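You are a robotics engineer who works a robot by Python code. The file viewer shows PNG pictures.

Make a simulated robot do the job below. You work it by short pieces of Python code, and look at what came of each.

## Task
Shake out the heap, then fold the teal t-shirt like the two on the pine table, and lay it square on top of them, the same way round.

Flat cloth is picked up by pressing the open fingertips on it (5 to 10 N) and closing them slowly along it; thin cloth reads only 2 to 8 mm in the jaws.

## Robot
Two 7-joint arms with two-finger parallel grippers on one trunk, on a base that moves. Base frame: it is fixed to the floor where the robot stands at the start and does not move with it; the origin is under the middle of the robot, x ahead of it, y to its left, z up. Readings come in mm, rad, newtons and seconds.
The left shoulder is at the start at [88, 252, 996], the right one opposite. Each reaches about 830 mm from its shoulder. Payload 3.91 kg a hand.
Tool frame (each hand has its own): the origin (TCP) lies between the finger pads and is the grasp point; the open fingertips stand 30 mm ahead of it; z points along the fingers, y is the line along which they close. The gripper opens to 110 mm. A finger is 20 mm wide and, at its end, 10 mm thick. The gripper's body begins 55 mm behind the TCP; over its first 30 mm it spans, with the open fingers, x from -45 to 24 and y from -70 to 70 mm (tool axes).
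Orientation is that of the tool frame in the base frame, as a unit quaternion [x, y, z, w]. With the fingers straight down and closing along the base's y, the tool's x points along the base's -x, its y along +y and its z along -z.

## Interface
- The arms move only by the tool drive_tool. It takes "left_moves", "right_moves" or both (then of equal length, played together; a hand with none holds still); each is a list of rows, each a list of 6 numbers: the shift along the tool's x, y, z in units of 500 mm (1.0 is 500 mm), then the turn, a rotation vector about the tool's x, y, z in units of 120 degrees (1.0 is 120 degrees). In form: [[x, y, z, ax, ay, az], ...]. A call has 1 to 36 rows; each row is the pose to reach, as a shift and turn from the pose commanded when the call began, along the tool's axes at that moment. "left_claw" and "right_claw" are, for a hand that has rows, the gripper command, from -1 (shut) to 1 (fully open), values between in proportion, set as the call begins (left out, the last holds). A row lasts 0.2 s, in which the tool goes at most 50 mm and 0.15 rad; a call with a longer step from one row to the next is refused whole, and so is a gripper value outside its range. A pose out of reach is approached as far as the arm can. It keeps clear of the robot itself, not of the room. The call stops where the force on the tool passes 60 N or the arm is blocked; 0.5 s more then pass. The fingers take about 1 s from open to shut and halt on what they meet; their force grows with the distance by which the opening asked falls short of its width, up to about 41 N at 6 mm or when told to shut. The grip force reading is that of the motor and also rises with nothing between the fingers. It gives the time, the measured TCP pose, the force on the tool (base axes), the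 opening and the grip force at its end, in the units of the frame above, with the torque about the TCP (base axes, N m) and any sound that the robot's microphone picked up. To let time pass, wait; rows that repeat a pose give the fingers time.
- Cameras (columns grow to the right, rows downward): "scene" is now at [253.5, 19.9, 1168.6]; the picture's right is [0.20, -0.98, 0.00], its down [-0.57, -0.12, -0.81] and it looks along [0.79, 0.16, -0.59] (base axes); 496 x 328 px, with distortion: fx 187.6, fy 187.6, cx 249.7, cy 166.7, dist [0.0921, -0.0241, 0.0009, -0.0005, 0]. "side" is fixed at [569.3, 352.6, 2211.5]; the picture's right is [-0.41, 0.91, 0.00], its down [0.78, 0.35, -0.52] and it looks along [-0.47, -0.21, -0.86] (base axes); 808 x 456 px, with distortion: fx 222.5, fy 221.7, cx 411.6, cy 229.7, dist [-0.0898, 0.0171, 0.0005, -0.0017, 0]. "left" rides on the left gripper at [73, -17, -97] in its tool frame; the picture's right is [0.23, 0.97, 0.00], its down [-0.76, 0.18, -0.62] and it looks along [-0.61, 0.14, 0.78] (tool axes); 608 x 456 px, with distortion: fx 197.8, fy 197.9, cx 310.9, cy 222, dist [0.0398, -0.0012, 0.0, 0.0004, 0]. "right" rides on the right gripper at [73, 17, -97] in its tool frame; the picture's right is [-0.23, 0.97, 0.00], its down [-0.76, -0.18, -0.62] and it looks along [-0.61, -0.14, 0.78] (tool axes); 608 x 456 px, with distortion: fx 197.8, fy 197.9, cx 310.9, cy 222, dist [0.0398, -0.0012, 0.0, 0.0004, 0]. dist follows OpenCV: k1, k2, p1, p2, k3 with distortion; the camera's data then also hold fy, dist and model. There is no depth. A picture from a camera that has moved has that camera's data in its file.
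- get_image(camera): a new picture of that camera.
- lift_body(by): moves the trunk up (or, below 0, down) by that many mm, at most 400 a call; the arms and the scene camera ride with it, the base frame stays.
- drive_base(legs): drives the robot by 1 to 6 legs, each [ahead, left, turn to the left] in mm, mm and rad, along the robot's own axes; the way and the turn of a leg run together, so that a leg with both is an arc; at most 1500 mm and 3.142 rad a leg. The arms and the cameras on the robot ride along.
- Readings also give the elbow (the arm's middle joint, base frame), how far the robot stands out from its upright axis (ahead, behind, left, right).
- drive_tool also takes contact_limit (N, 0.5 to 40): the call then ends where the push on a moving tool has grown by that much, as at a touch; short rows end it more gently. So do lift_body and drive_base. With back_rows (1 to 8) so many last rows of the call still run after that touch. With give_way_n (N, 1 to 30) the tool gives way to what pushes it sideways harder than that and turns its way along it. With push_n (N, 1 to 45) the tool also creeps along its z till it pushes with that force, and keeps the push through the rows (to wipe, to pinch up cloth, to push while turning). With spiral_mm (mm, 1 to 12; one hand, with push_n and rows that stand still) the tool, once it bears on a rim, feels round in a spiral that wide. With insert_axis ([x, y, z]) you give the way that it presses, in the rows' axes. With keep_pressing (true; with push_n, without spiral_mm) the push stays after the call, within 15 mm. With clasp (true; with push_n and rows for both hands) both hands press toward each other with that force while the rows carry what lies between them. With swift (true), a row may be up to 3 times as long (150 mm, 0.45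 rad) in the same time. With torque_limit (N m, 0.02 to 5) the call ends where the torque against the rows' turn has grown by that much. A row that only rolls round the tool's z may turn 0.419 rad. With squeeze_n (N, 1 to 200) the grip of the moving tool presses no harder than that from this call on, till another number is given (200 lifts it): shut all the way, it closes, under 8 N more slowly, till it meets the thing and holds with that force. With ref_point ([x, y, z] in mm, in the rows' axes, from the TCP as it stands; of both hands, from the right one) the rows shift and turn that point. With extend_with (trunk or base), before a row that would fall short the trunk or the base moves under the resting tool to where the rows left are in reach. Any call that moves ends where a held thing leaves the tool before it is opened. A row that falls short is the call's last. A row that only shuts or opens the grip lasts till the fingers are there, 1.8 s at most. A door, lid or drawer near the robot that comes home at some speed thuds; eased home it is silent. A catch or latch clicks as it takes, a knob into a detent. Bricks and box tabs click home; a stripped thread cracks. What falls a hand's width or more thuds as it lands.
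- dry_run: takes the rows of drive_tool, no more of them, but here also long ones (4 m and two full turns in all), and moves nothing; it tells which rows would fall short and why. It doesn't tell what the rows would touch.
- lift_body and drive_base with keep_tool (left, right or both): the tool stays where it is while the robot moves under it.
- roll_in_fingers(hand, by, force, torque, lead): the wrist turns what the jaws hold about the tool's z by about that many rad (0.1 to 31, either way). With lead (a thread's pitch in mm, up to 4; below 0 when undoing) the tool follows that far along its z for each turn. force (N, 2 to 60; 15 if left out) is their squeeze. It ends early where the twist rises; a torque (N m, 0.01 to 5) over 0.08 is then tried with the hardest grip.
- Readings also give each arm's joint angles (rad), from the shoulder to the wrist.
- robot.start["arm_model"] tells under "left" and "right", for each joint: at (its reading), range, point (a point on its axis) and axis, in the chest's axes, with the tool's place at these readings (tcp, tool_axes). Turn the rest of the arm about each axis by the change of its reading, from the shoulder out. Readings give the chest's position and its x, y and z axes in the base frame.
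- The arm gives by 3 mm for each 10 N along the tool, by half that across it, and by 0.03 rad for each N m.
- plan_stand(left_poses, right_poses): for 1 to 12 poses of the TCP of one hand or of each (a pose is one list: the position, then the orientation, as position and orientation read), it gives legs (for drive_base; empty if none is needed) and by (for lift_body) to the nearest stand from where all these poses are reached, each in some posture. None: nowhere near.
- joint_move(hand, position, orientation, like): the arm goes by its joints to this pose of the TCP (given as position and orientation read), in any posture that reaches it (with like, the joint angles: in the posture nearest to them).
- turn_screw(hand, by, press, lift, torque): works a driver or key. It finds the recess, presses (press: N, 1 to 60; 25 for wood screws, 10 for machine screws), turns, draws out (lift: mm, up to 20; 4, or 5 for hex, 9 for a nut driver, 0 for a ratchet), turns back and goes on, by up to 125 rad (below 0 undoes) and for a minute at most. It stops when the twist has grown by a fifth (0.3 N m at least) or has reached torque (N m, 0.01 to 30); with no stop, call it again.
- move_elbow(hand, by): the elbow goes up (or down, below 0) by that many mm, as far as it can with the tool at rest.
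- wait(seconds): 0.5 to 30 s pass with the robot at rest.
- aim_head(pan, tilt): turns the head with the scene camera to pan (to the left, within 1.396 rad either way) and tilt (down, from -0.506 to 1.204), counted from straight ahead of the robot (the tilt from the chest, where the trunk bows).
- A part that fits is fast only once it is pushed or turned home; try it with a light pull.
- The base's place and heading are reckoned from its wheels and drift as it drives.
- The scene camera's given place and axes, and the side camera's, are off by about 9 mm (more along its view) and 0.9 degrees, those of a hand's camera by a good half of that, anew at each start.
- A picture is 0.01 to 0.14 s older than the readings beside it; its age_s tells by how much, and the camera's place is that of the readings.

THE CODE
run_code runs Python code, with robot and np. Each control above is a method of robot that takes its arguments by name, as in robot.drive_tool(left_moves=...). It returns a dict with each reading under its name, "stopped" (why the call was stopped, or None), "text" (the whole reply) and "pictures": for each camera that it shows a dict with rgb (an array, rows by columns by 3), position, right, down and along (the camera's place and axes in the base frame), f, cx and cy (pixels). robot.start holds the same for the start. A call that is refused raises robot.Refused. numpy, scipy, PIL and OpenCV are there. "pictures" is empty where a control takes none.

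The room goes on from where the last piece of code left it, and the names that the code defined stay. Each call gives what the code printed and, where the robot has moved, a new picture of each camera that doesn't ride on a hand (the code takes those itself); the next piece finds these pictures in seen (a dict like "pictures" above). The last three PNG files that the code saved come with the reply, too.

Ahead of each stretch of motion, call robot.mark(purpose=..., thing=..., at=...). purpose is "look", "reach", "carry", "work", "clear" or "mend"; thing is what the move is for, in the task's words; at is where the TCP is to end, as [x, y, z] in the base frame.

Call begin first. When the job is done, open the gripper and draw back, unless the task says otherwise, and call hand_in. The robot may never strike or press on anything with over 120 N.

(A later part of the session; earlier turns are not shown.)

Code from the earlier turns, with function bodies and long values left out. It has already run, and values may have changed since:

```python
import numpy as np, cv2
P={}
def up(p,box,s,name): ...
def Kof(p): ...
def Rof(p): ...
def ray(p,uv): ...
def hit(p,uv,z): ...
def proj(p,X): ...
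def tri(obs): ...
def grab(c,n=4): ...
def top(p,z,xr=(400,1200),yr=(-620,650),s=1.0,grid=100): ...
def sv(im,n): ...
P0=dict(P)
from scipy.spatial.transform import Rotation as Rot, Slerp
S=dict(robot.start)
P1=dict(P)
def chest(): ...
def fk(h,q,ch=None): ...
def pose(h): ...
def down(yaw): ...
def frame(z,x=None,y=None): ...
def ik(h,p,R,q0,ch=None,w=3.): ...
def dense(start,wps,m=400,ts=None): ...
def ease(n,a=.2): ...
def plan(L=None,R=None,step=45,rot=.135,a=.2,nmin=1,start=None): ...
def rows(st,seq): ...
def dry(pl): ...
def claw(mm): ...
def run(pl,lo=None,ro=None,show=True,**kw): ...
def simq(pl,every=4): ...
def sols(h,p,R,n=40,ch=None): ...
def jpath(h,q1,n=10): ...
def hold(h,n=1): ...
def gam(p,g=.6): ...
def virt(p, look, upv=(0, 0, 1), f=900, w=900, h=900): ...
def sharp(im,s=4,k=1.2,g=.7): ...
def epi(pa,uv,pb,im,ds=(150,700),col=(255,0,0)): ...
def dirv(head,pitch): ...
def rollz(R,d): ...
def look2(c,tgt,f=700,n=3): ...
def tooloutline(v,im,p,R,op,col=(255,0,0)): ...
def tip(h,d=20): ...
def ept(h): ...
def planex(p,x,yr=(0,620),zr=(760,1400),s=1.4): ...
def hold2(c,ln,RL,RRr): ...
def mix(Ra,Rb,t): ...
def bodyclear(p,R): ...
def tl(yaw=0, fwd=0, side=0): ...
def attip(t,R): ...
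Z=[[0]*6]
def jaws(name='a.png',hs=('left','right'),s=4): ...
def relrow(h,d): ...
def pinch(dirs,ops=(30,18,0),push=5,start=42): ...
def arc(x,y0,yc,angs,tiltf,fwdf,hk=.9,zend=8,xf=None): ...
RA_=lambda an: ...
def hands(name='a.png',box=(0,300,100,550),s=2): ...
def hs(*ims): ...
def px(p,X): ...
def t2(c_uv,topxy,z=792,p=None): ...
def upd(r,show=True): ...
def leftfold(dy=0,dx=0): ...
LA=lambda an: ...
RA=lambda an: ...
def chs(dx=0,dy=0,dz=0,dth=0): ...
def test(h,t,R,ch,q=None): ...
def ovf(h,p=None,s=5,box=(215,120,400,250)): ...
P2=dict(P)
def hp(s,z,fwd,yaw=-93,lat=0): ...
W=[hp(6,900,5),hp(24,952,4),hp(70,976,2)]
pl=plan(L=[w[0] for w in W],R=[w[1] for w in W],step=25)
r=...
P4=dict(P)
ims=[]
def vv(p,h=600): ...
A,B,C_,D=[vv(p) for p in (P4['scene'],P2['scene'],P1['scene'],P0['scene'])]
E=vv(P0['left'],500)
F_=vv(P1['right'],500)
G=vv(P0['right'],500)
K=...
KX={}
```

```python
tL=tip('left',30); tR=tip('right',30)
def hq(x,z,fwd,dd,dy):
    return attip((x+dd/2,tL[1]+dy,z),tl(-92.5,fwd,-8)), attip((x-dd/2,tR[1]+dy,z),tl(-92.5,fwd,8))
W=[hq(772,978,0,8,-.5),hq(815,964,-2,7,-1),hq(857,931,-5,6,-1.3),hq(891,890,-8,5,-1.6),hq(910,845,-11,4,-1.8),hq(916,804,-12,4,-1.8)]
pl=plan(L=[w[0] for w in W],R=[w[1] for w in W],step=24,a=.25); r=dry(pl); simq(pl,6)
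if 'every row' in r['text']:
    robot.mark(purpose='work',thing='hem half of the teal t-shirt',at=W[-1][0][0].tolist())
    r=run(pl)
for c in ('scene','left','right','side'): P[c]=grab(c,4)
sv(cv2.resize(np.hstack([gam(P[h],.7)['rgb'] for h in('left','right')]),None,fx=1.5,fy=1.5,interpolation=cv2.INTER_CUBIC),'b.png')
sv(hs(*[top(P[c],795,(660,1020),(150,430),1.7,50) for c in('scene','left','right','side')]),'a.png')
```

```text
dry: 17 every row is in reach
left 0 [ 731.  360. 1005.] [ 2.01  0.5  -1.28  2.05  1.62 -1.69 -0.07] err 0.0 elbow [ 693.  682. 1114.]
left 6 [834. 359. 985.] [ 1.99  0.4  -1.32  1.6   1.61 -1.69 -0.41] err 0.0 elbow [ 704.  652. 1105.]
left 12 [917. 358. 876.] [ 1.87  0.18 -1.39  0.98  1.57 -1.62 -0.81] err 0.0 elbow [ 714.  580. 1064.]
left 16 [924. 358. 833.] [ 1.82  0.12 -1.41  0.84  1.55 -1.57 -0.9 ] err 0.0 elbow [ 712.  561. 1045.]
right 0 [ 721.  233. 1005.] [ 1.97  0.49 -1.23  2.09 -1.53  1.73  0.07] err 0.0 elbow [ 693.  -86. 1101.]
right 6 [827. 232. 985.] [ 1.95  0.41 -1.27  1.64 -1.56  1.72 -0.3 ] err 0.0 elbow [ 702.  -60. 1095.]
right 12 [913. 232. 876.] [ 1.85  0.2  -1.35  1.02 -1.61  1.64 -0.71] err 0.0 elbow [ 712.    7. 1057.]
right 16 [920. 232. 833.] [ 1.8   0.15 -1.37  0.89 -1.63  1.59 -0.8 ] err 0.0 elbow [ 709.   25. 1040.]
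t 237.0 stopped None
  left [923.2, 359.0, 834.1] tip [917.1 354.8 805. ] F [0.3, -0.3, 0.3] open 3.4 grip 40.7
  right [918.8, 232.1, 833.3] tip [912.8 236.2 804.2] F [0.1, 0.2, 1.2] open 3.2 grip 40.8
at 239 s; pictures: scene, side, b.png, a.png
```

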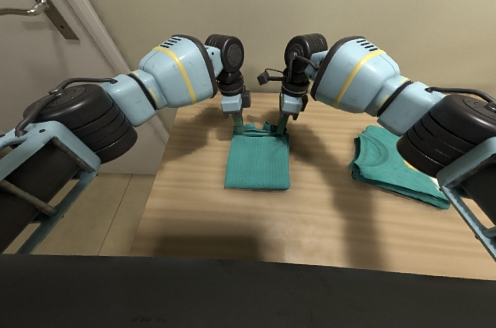

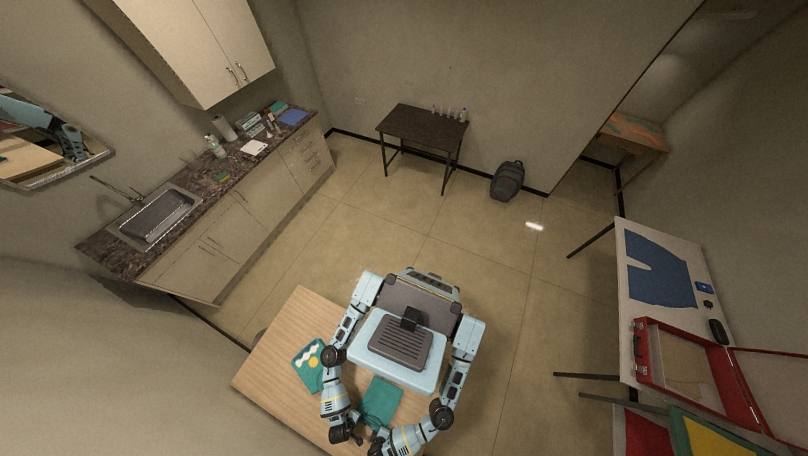

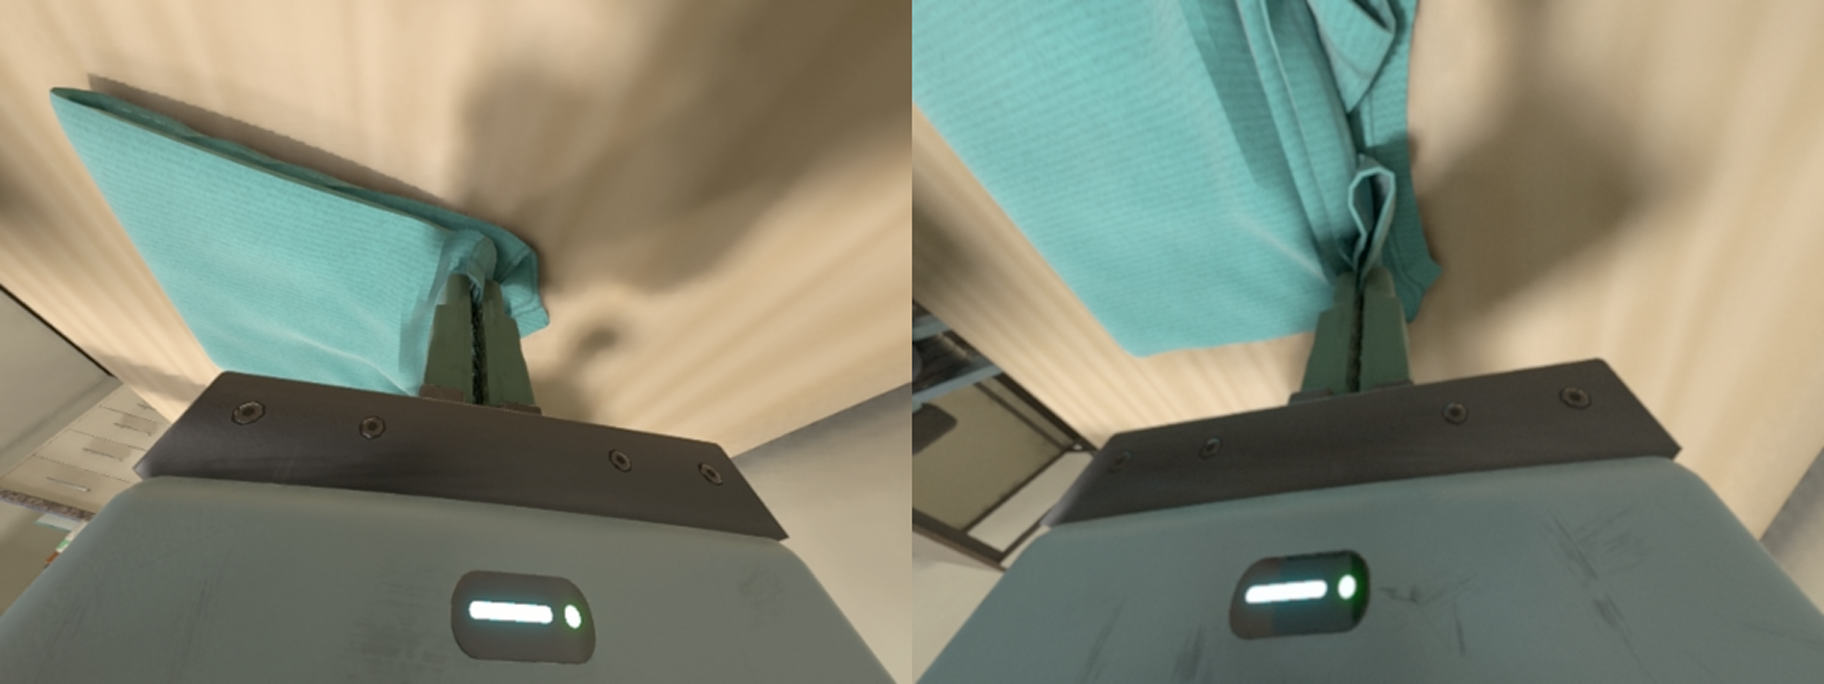

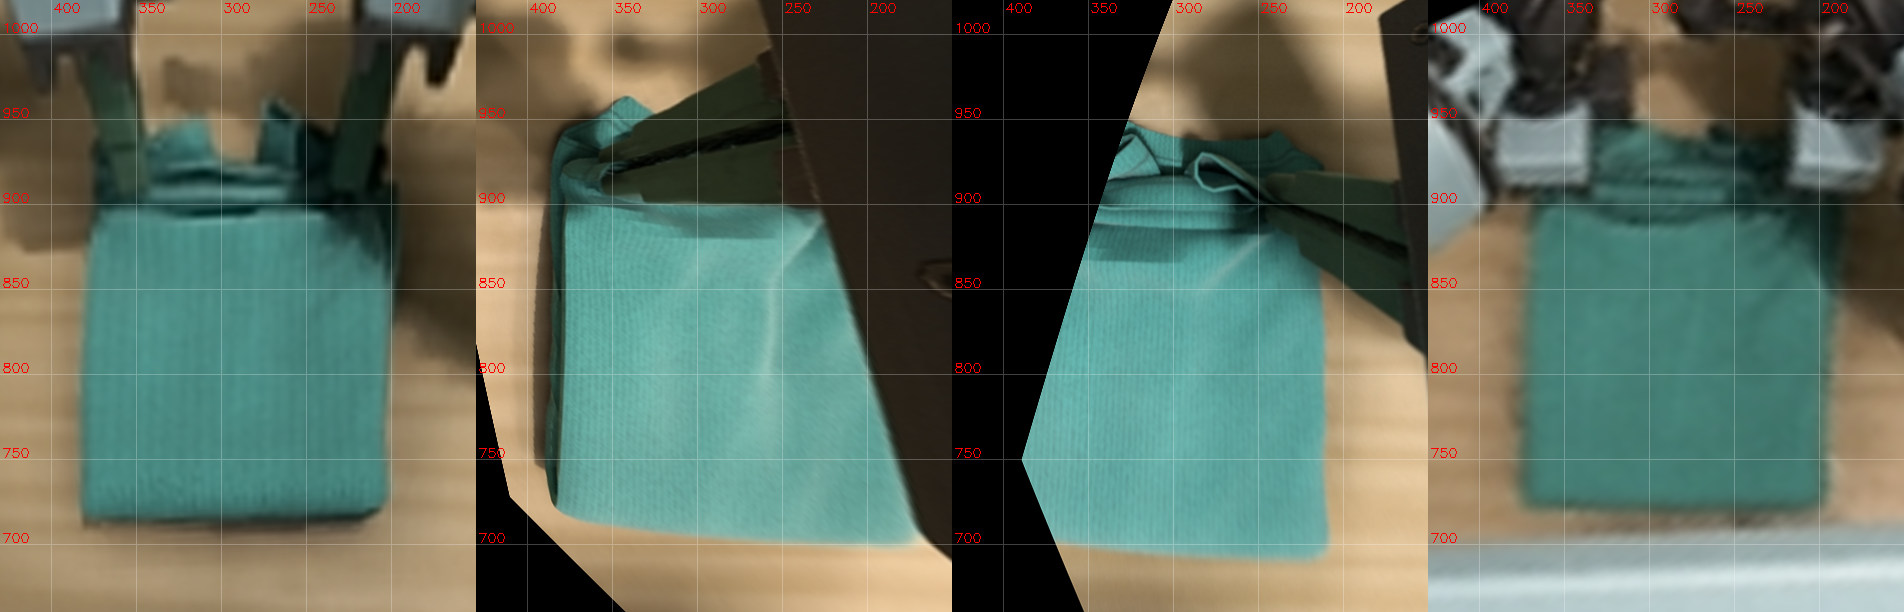

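```python
def Rz(a): return Rot.from_euler('z',a,degrees=True)
def pair(c,z,th,fl,fr,sl=-5,sr=5,sep=143):
    # c: middle between the tips, th: heading that the print faces when it hangs
    v=Rz(th).apply([0,1,0]); c=np.array([c[0],c[1],z],float)
    return attip(c+v*sep/2,Rz(th)*tl(-90,fl,sl)), attip(c-v*sep/2,Rz(th)*tl(-90,fr,sr))
def tobase(w,cand):
    bx,by,bh=S['robot x, y, heading']; Q=Rz(np.degrees(bh)-cand[2])
    return (Q.apply(w[0]-[cand[0],cand[1],0])+[bx,by,0],Q*w[1])
def trial(cand,fl0=40,fr0=0,fl1=30,fr1=10,sl=0,sr=12,verbose=True):
    W1=[pair((925,294),850,-2,-5,-5),pair((830,294),990,-2,0,0),pair((730,294),1075,-2,5,0)]
    W2=[pair((770,-140),1075,-55,25,0,-2,9),pair((784,-210),1070,-108,fl0,fr0,sl,sr),pair((784,-210),1020,-108,fl0,fr0,sl,sr),pair((815,-110),960,-108,(fl0+fl1)/2,(fr0+fr1)/2,sl,sr),pair((836,-36),835,-108,fl1,fr1,sl,sr)]
    W=W1+[(tobase(a,cand),tobase(b,cand)) for a,b in W2]
    pl=plan(L=[w[0] for w in W],R=[w[1] for w in W],step=50,rot=.15,a=.01)
    print(cand,end=' '); r=dry(pl)
    if verbose: simq(pl,4)
    return pl
for cand in [(318,-50,0),(318,-110,0),(310,0,-15),(310,-60,-15)]:
    trial(cand,verbose=False)
pl=trial((318,-80,0))
```

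```text
(318, -50, 0) dry: 34 every row is in reach
(318, -110, 0) dry: 34 every row is in reach
(310, 0, -15) dry: 32 every row is in reach
(310, -60, -15) dry: 32 right hand would fall short: row 31, 32 (row 31: the arm would meet the robot's body; short by 29.0 mm and 0.017 rad; no clear posture reaches the last pose from here; it does with the base 71.0 mm ahead and 71.0 to the left; it does with the tool turned by [0.262, 0.0, 0.052] rad about the base axes; with extend_with the robot looks for a place from which the rows are in reach)
(318, -80, 0) dry: 34 every row is in reach
left 0 [929. 366. 865.] [ 1.86  0.18 -1.39  0.96  1.49 -1.59 -0.83] err 0.0 elbow [ 713.  579. 1059.]
left 4 [856. 368. 996.] [ 2.01  0.37 -1.3   1.52  1.56 -1.74 -0.46] err 0.0 elbow [ 707.  643. 1113.]
left 8 [ 731.  368. 1104.] [ 2.18  0.45 -1.16  1.96  1.78 -1.86 -0.04] err 0.0 elbow [ 694.  668. 1171.]
left 12 [ 764.  346. 1104.] [ 2.14  0.43 -1.14  1.92  1.64 -1.76 -0.52] err 0.0 elbow [ 698.  663. 1160.]
left 16 [ 819.  297. 1102.] [ 2.1   0.34 -1.15  1.73  1.52 -1.61 -1.09] err 0.0 elbow [ 708.  634. 1146.]
left 20 [ 844.  227. 1100.] [ 2.04  0.17 -1.1   1.46  1.59 -1.48 -1.65] err 0.0 elbow [ 718.  580. 1128.]
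left 24 [ 859.  166. 1094.] [ 2.01 -0.05 -1.03  1.06  1.72 -1.51 -2.28] err 0.0 elbow [ 717.  508. 1121.]
left 28 [ 879.  229. 1004.] [ 1.86  0.1  -1.08  1.15  1.68 -1.5  -2.45] err 0.0 elbow [ 716.  557. 1068.]
left 32 [906. 324. 893.] [ 1.72  0.27 -1.15  1.15  1.61 -1.47 -2.67] err 0.0 elbow [ 699.  612. 1023.]
left 33 [909. 335. 861.] [ 1.68  0.28 -1.17  1.12  1.59 -1.44 -2.72] err 0.0 elbow [ 694.  615. 1011.]
right 0 [924. 222. 865.] [ 1.84  0.21 -1.37  1.02 -1.67  1.6  -0.74] err 0.0 elbow [ 710.    5. 1055.]
right 4 [850. 220. 996.] [ 1.99  0.39 -1.28  1.56 -1.59  1.76 -0.38] err 0.0 elbow [ 704.  -56. 1108.]
right 8 [ 730.  220. 1104.] [ 2.16  0.45 -1.14  1.93 -1.31  1.89  0.01] err 0.0 elbow [ 694.  -75. 1164.]
right 12 [ 714.  210. 1105.] [ 2.19  0.51 -1.15  2.03 -1.3   1.84  0.47] err 0.0 elbow [ 685.  -94. 1173.]
right 16 [ 708.  195. 1105.] [ 2.23  0.57 -1.18  2.11 -1.31  1.81  0.92] err 0.0 elbow [ 674. -111. 1183.]
right 20 [ 709.  193. 1104.] [ 2.29  0.56 -1.24  2.12 -1.34  1.81  1.39] err 0.0 elbow [ 672. -107. 1198.]
right 24 [ 711.  192. 1100.] [ 2.34  0.53 -1.32  2.12 -1.35  1.84  1.86] err 0.0 elbow [ 673.  -98. 1213.]
right 28 [ 731.  259. 1009.] [ 2.21  0.3  -1.5   2.   -1.55  1.76  1.99] err 0.0 elbow [ 707.  -26. 1174.]
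right 32 [761. 359. 896.] [ 2.06 -0.05 -1.69  1.57 -1.72  1.67  1.91] err 0.0 elbow [ 716.   92. 1117.]
right 33 [764. 371. 864.] [ 2.01 -0.11 -1.74  1.47 -1.75  1.64  1.89] err 0.0 elbow [ 712.  111. 1099.]
at 243 s; pictures: scene, side
```

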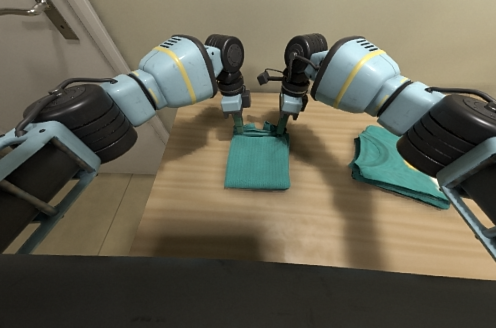

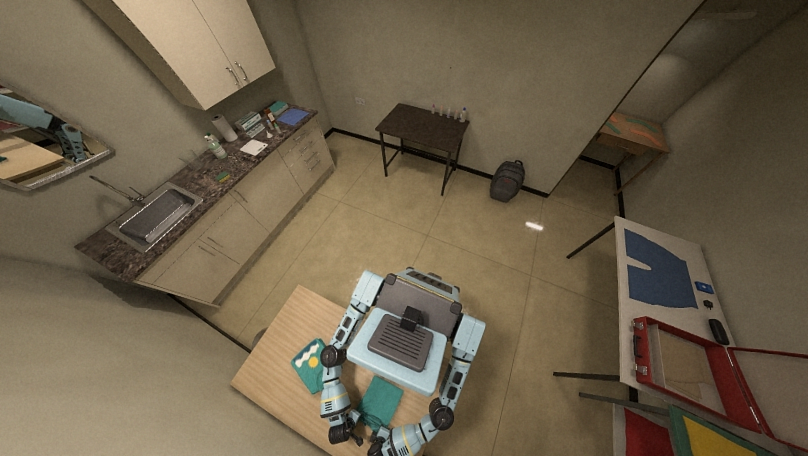

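```python
tL=tip('left',30); tR=tip('right',30)
robot.mark(purpose='clear',thing='hem of the teal t-shirt',at=[945,366,878])
d=np.array([7.,0,1.])
r=upd(robot.drive_tool(left_moves=[relrow('left',d*.5),relrow('left',d)],right_moves=[relrow('right',d*.5),relrow('right',d)],left_claw=claw(20),right_claw=claw(20)))
L=[attip(tL+[22,0,4],tl(-92.5,-9,-8)),attip(tL+[36,1,12],tl(-92.5,-5,-7)),attip((945,364,850),tl(-92,-5,-5))]
R=[attip(tR+[22,0,4],tl(-92.5,-9,8)),attip(tR+[36,-1,12],tl(-92.5,-5,7)),attip((937,224,850),tl(-92,-5,5))]
pl=plan(L=L,R=R,step=16); r=dry(pl)
if 'every row' in r['text']: run(pl)
for c in ('scene','left','right','side'): P[c]=grab(c,4)
sv(cv2.resize(np.hstack([gam(P[h],.7)['rgb'] for h in('left','right')]),None,fx=1.5,fy=1.5,interpolation=cv2.INTER_CUBIC),'b.png')
sv(hs(*[top(P[c],795,(660,1020),(150,430),1.7,50) for c in('scene','left','right','side')]),'a.png')
```

```text
t 244.2 stopped None
  left [930.5, 358.8, 834.5] tip [924.3 354.6 805.4] F [-0.2, 0.3, 0.0] open 20.4 grip 0.1
  right [925.5, 231.9, 834.6] tip [919.3 236.  805.5] F [-0.4, 0.1, 0.8] open 20.2 grip 0.0
dry: 7 every row is in reach
t 246.3 stopped None
  left [947.4, 366.3, 879.9] tip [944.9 363.7 850.1] F [0.1, -0.2, 0.0] open 20.4 grip 0.1
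  right [939.9, 221.2, 879.5] tip [937.2 224.  849.8] F [0.4, 0.3, 0.5] open 20.2 grip 0.0
at 246 s; pictures: scene, side, b.png, a.png
```

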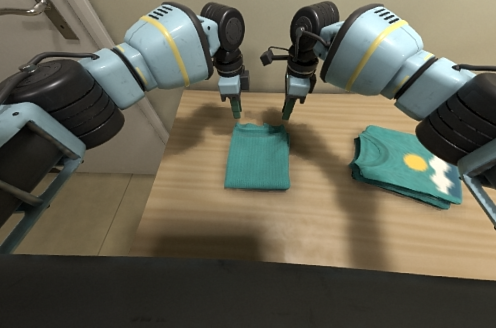

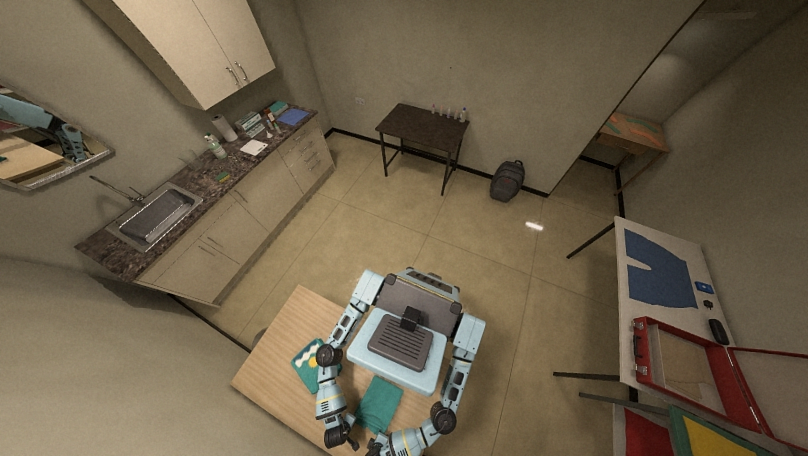

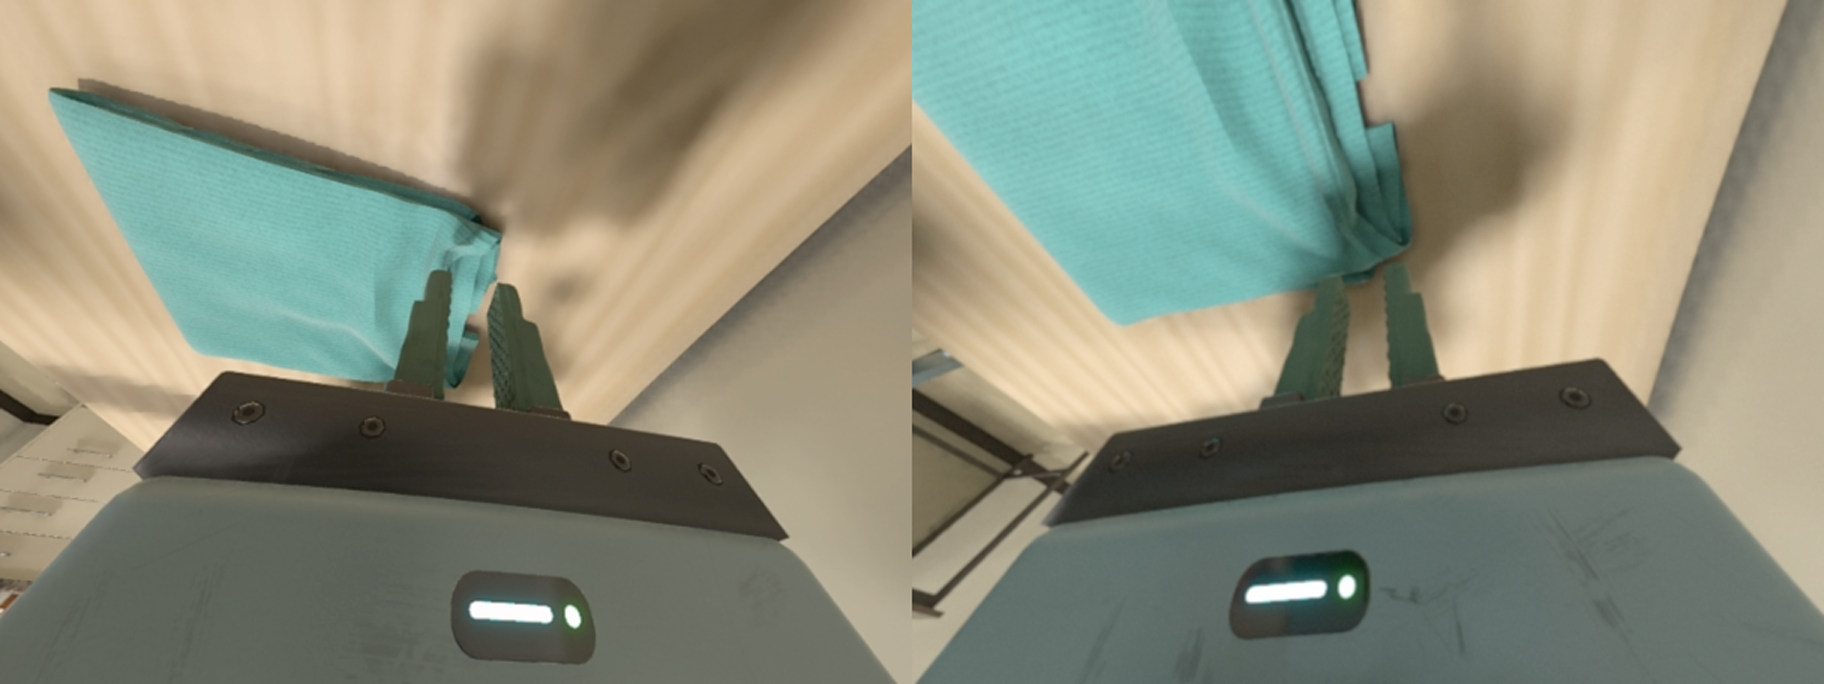

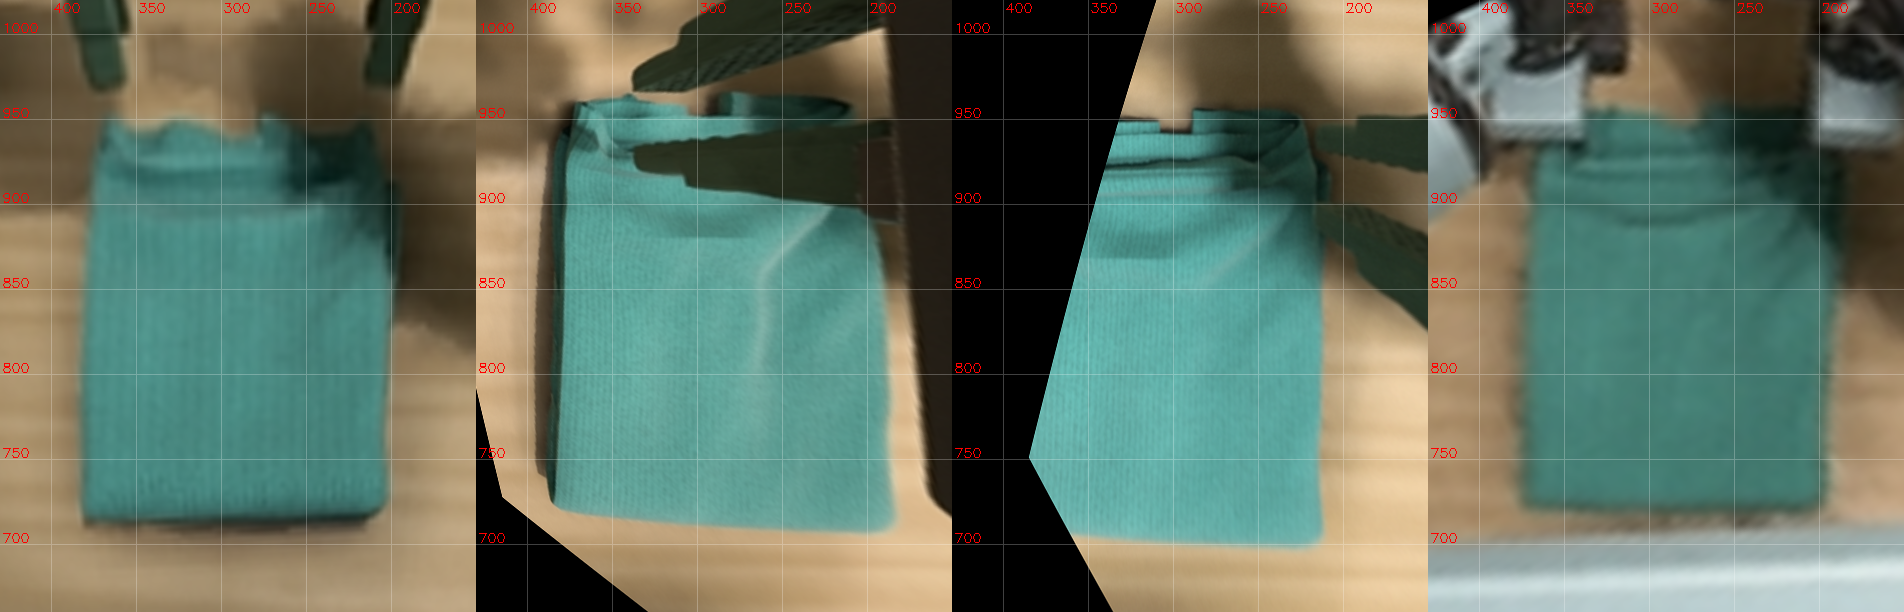

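```python
vl=virt(P['left'],(935,360,790),(0,0,1),f=1500,w=900,h=700); vr=virt(P['right'],(935,235,790),(0,0,1),f=1500,w=900,h=700)
def marks(v,pts):
    im=sharp(v['rgb'],6,.8,.65).copy()
    for X in pts:
        u=proj(v,X)[0].astype(int); cv2.circle(im,tuple(u.tolist()),3,(255,0,0),-1); cv2.putText(im,'%d,%d'%(X[0],X[1]),(int(u[0])+4,int(u[1])),0,.4,(255,0,0),1)
    return im
sv(hs(marks(vl,[(x,y,783) for x in(900,920,940,960,980) for y in(390,360)]),marks(vr,[(x,y,790) for x in(900,920,940,960,980) for y in(210,240,270)])),'a.png')
vs=virt(P['scene'],(900,290,790),(0,0,1),f=2600,w=1000,h=700); sv(hs(sharp(vs['rgb'],8,.8,.65),sharp(top(grab('side',10),792,(690,1000),(160,420),2.3,50),6,.8,.7)),'b.png')
```

```text
at 246 s; pictures: a.png, b.png
```

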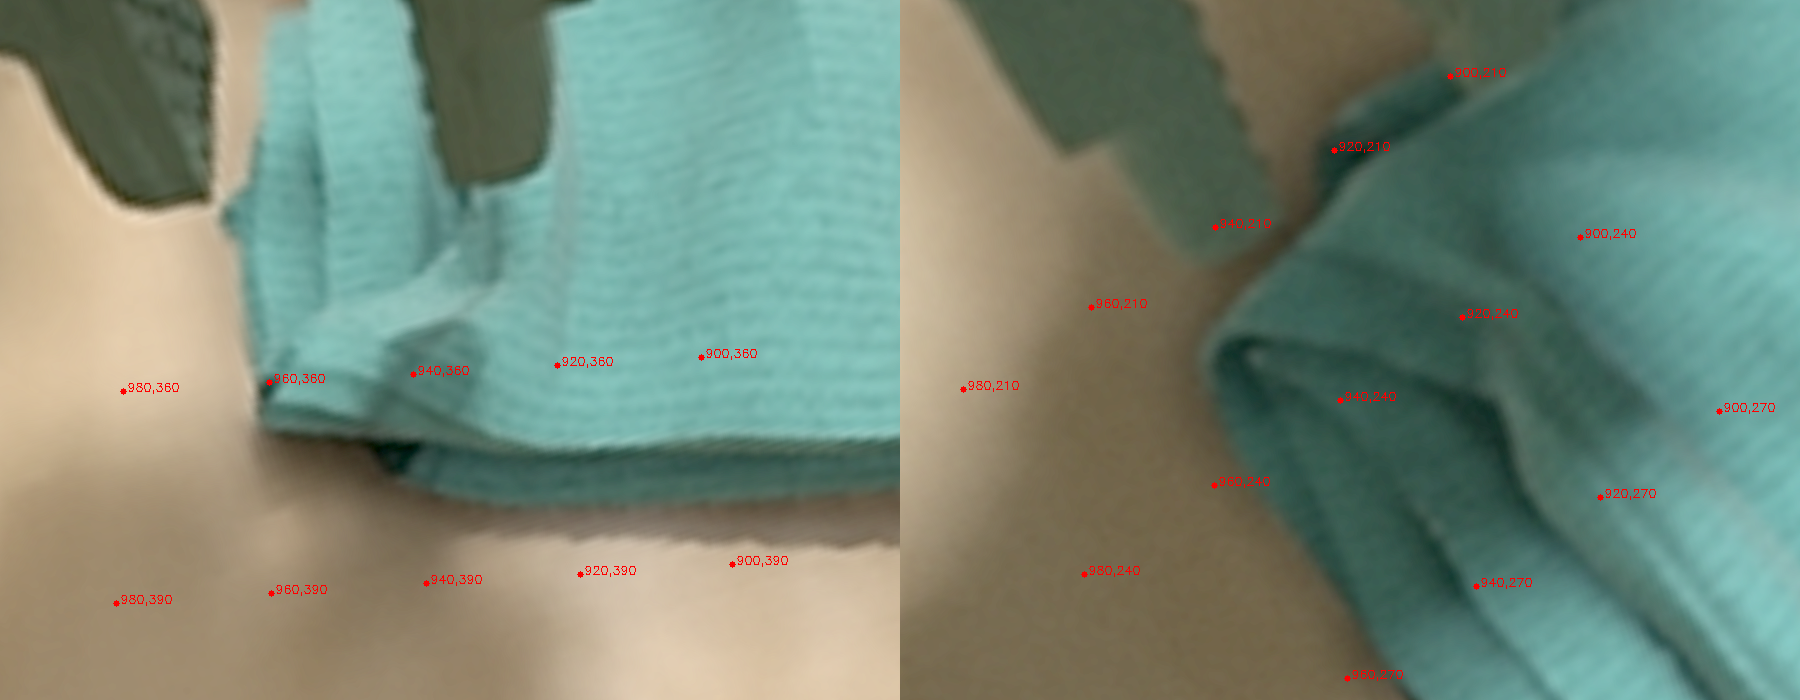

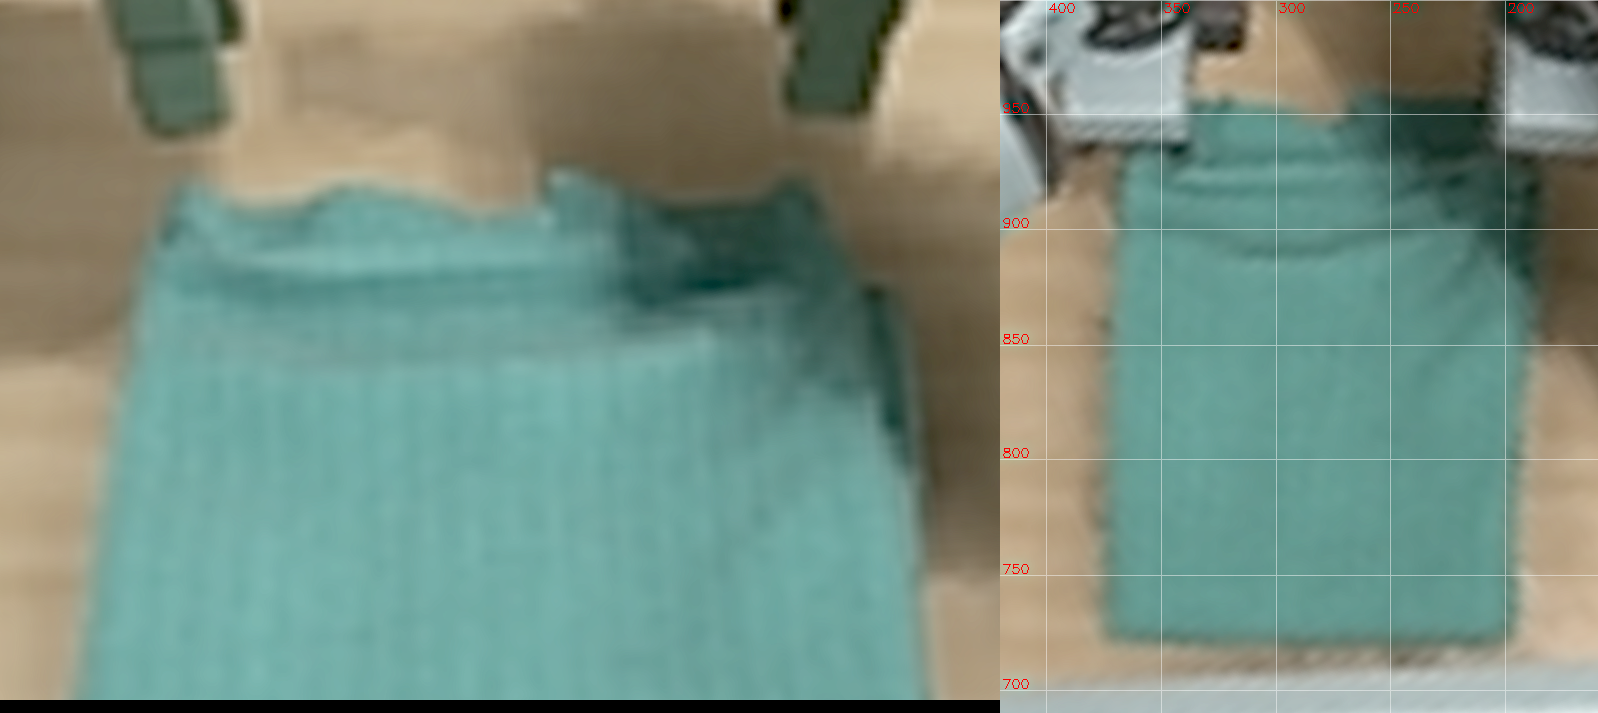

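```python
RLc=tl(-91.5,-12.5,-8); RRc=tl(-91.5,-12.5,8)
L=[attip((943,363,800),RLc)]; R=[attip((942.5,231,799),RRc)]
pl=plan(L=L,R=R,step=14); r=dry(pl); simq(pl,10)
pl2=plan(L=L+[attip((940,361,785),RLc)],R=R+[attip((939.5,233,784),RRc)],step=14); r2=dry(pl2)
```

```text
dry: 5 every row is in reach
left 0 [948. 366. 874.] [ 1.89  0.14 -1.41  0.87  1.49 -1.58 -0.88] err 0.0 elbow [ 716.  565. 1070.]
left 4 [949. 367. 829.] [ 1.84  0.   -1.4   0.53  1.54 -1.58 -1.07] err 0.0 elbow [ 712.  521. 1053.]
right 0 [941. 222. 873.] [ 1.87  0.17 -1.37  0.92 -1.67  1.6  -0.79] err 0.0 elbow [ 714.   18. 1064.]
right 4 [949. 227. 828.] [ 1.83  0.   -1.37  0.53 -1.63  1.59 -1.02] err 0.0 elbow [ 711.   74. 1050.]
dry: 7 every row is in reach
at 246 s; pictures: scene, side
```

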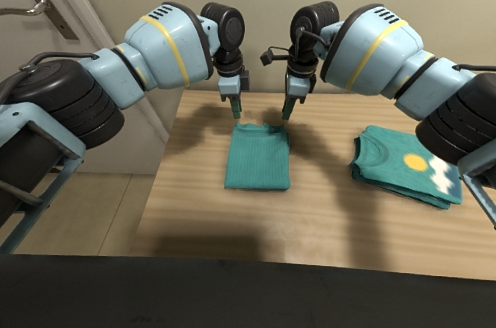

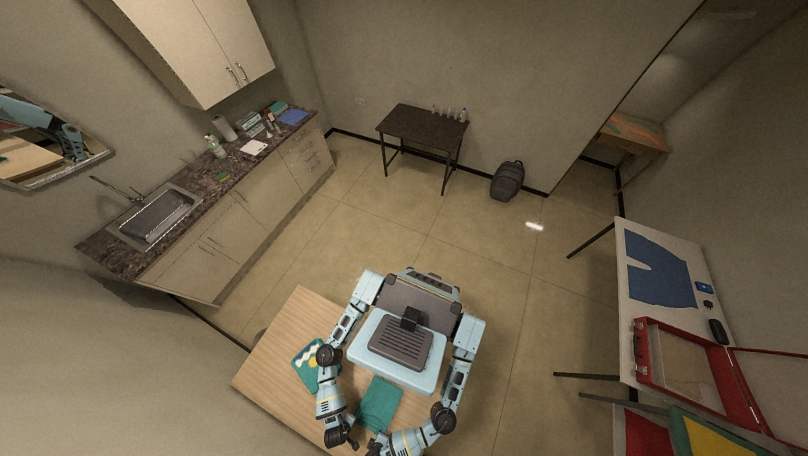

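```python
robot.mark(purpose='reach',thing='collar-end corners of the folded teal t-shirt',at=attip((941,361,790),RLc)[0].tolist())
L=[attip((944,363.5,832),tl(-91.5,-10,-7)),attip((943.5,363,803),RLc)]; R=[attip((942,229,832),tl(-91.5,-10,7)),attip((943,231,802),RRc)]
pl=plan(L=L,R=R,step=12)
r=run(pl,lo=48,ro=54)
jaws('c.png')
if not r['stopped']: r=upd(robot.drive_tool(left_moves=Z*8,right_moves=Z*8,push_n=7))
jaws('a.png')
```

```text
t 248.1 stopped None
  left [949.7, 367.3, 831.7] tip [943.2 363.3 802.7] F [-0.2, -0.2, -0.3] open 48.4 grip 0.1
  right [949.6, 227.2, 830.4] tip [943.2 231.3 801.4] F [0.0, -0.1, 0.8] open 54.2 grip 0.0
t 251.7 stopped None
  left [947.4, 365.7, 819.6] tip [941.1 361.7 790.6] F [-0.4, 2.9, 7.3] open 48.1 grip 0.0
  right [946.3, 228.5, 818.2] tip [939.9 232.5 789.2] F [-0.2, 0.0, 0.9] open 54.2 grip 0.0
at 253 s; pictures: scene, side, c.png, a.png
```

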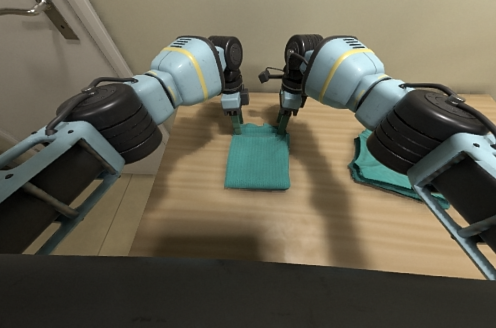

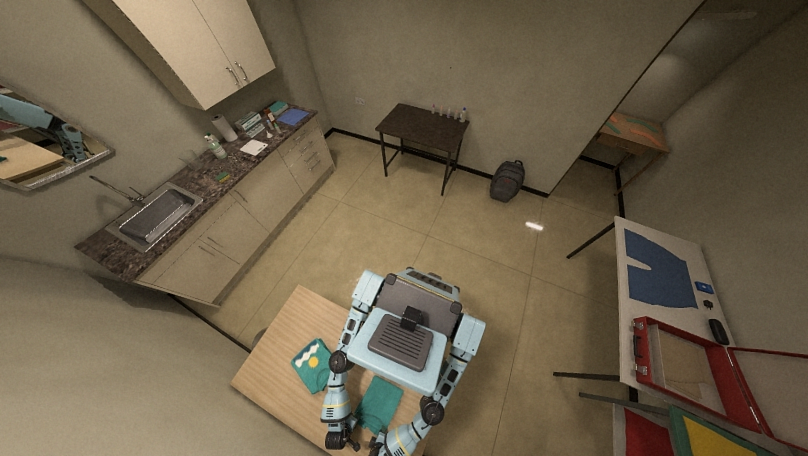

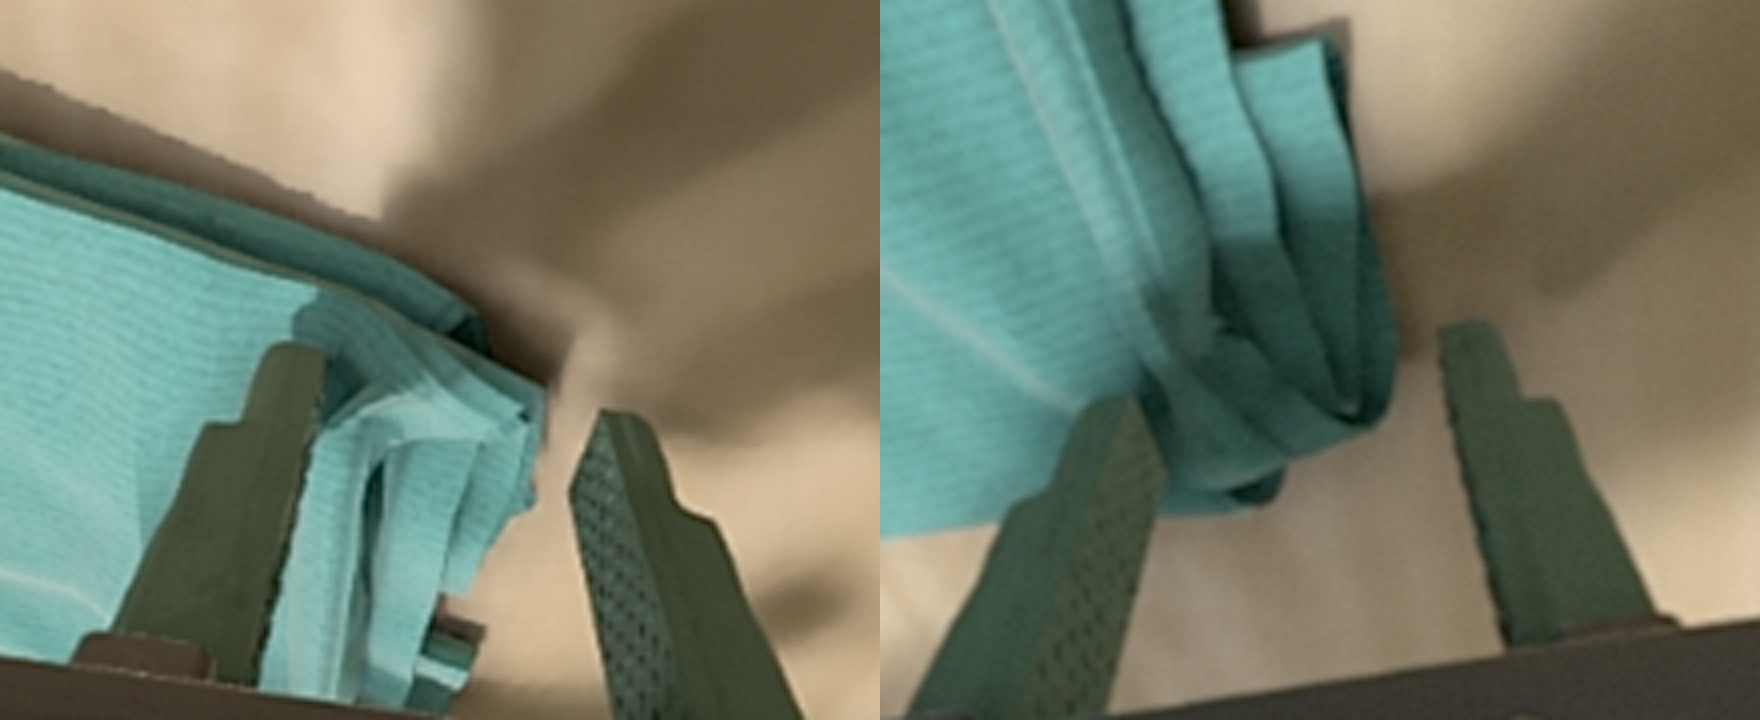

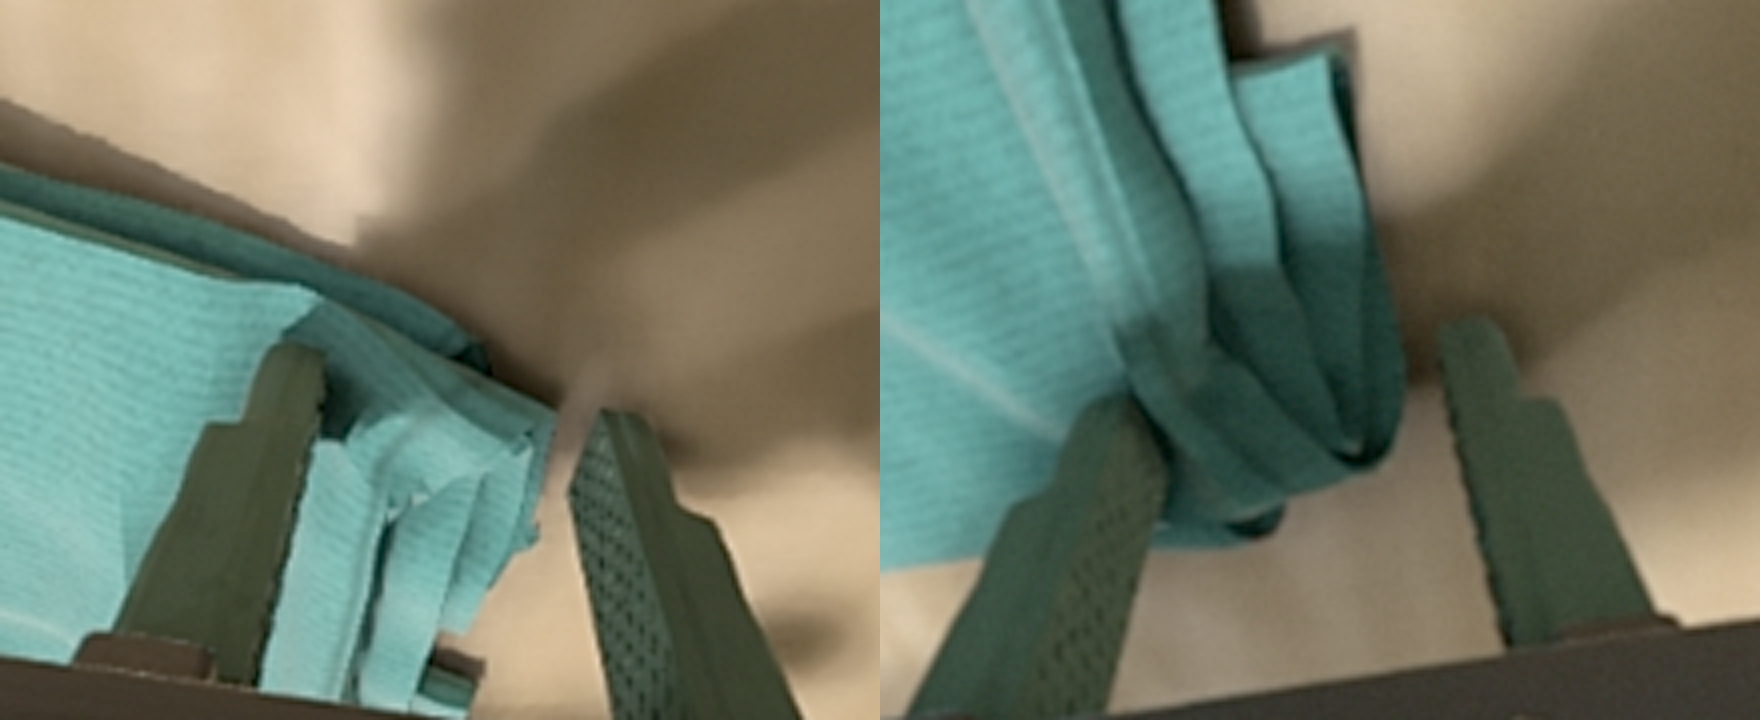

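```python
robot.mark(purpose='work',thing='collar-end corners of the folded teal t-shirt',at=(pose('left')[0]+[-20,0,-3]).tolist())
d=np.array([-.976,.026,-.19])
prev={'left':48,'right':54}
for k,(ol,or_) in enumerate([(36,40),(24,26),(0,0)]):
    kw={}
    for h,op in(('left',ol),('right',or_)):
        s=(prev[h]-max(op,9))/2; sh=d*s+([0,0,-1.5] if (k==0 and h=='right') else 0)
        if k==2: sh[2]=0
        kw[h+'_moves']=[relrow(h,sh)]*(2 if k<2 else 1); kw[h+'_claw']=claw(op); prev[h]=op
    r=upd(robot.drive_tool(push_n=6,**kw))
    if r['stopped']: break
    if k==1: jaws('c.png')
jaws('a.png')
```

```text
t 253.8 stopped None
  left [939.6, 365.3, 818.2] tip [933.  361.1 789.2] F [-2.3, 0.6, 5.6] open 35.2 grip 0.1
  right [939.1, 229.0, 815.4] tip [932.8 233.  786.3] F [-0.1, 0.0, 0.9] open 40.1 grip 0.1
t 254.7 stopped None
  left [934.9, 365.6, 816.9] tip [928.4 361.5 787.9] F [1.0, -0.5, 4.4] open 22.6 grip 0.4
  right [932.6, 229.6, 812.1] tip [926.4 233.6 783. ] F [0.4, -0.9, 4.5] open 24.6 grip 0.1
t 257.3 stopped None
  left [927.7, 365.9, 817.8] tip [921.2 361.8 788.8] F [1.9, 0.6, 7.0] open 6.7 grip 18.3
  right [922.9, 230.4, 812.0] tip [916.7 234.5 782.9] F [0.0, -0.1, 4.8] open 4.3 grip 41.3
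at 258 s; pictures: scene, side, c.png, a.png
```

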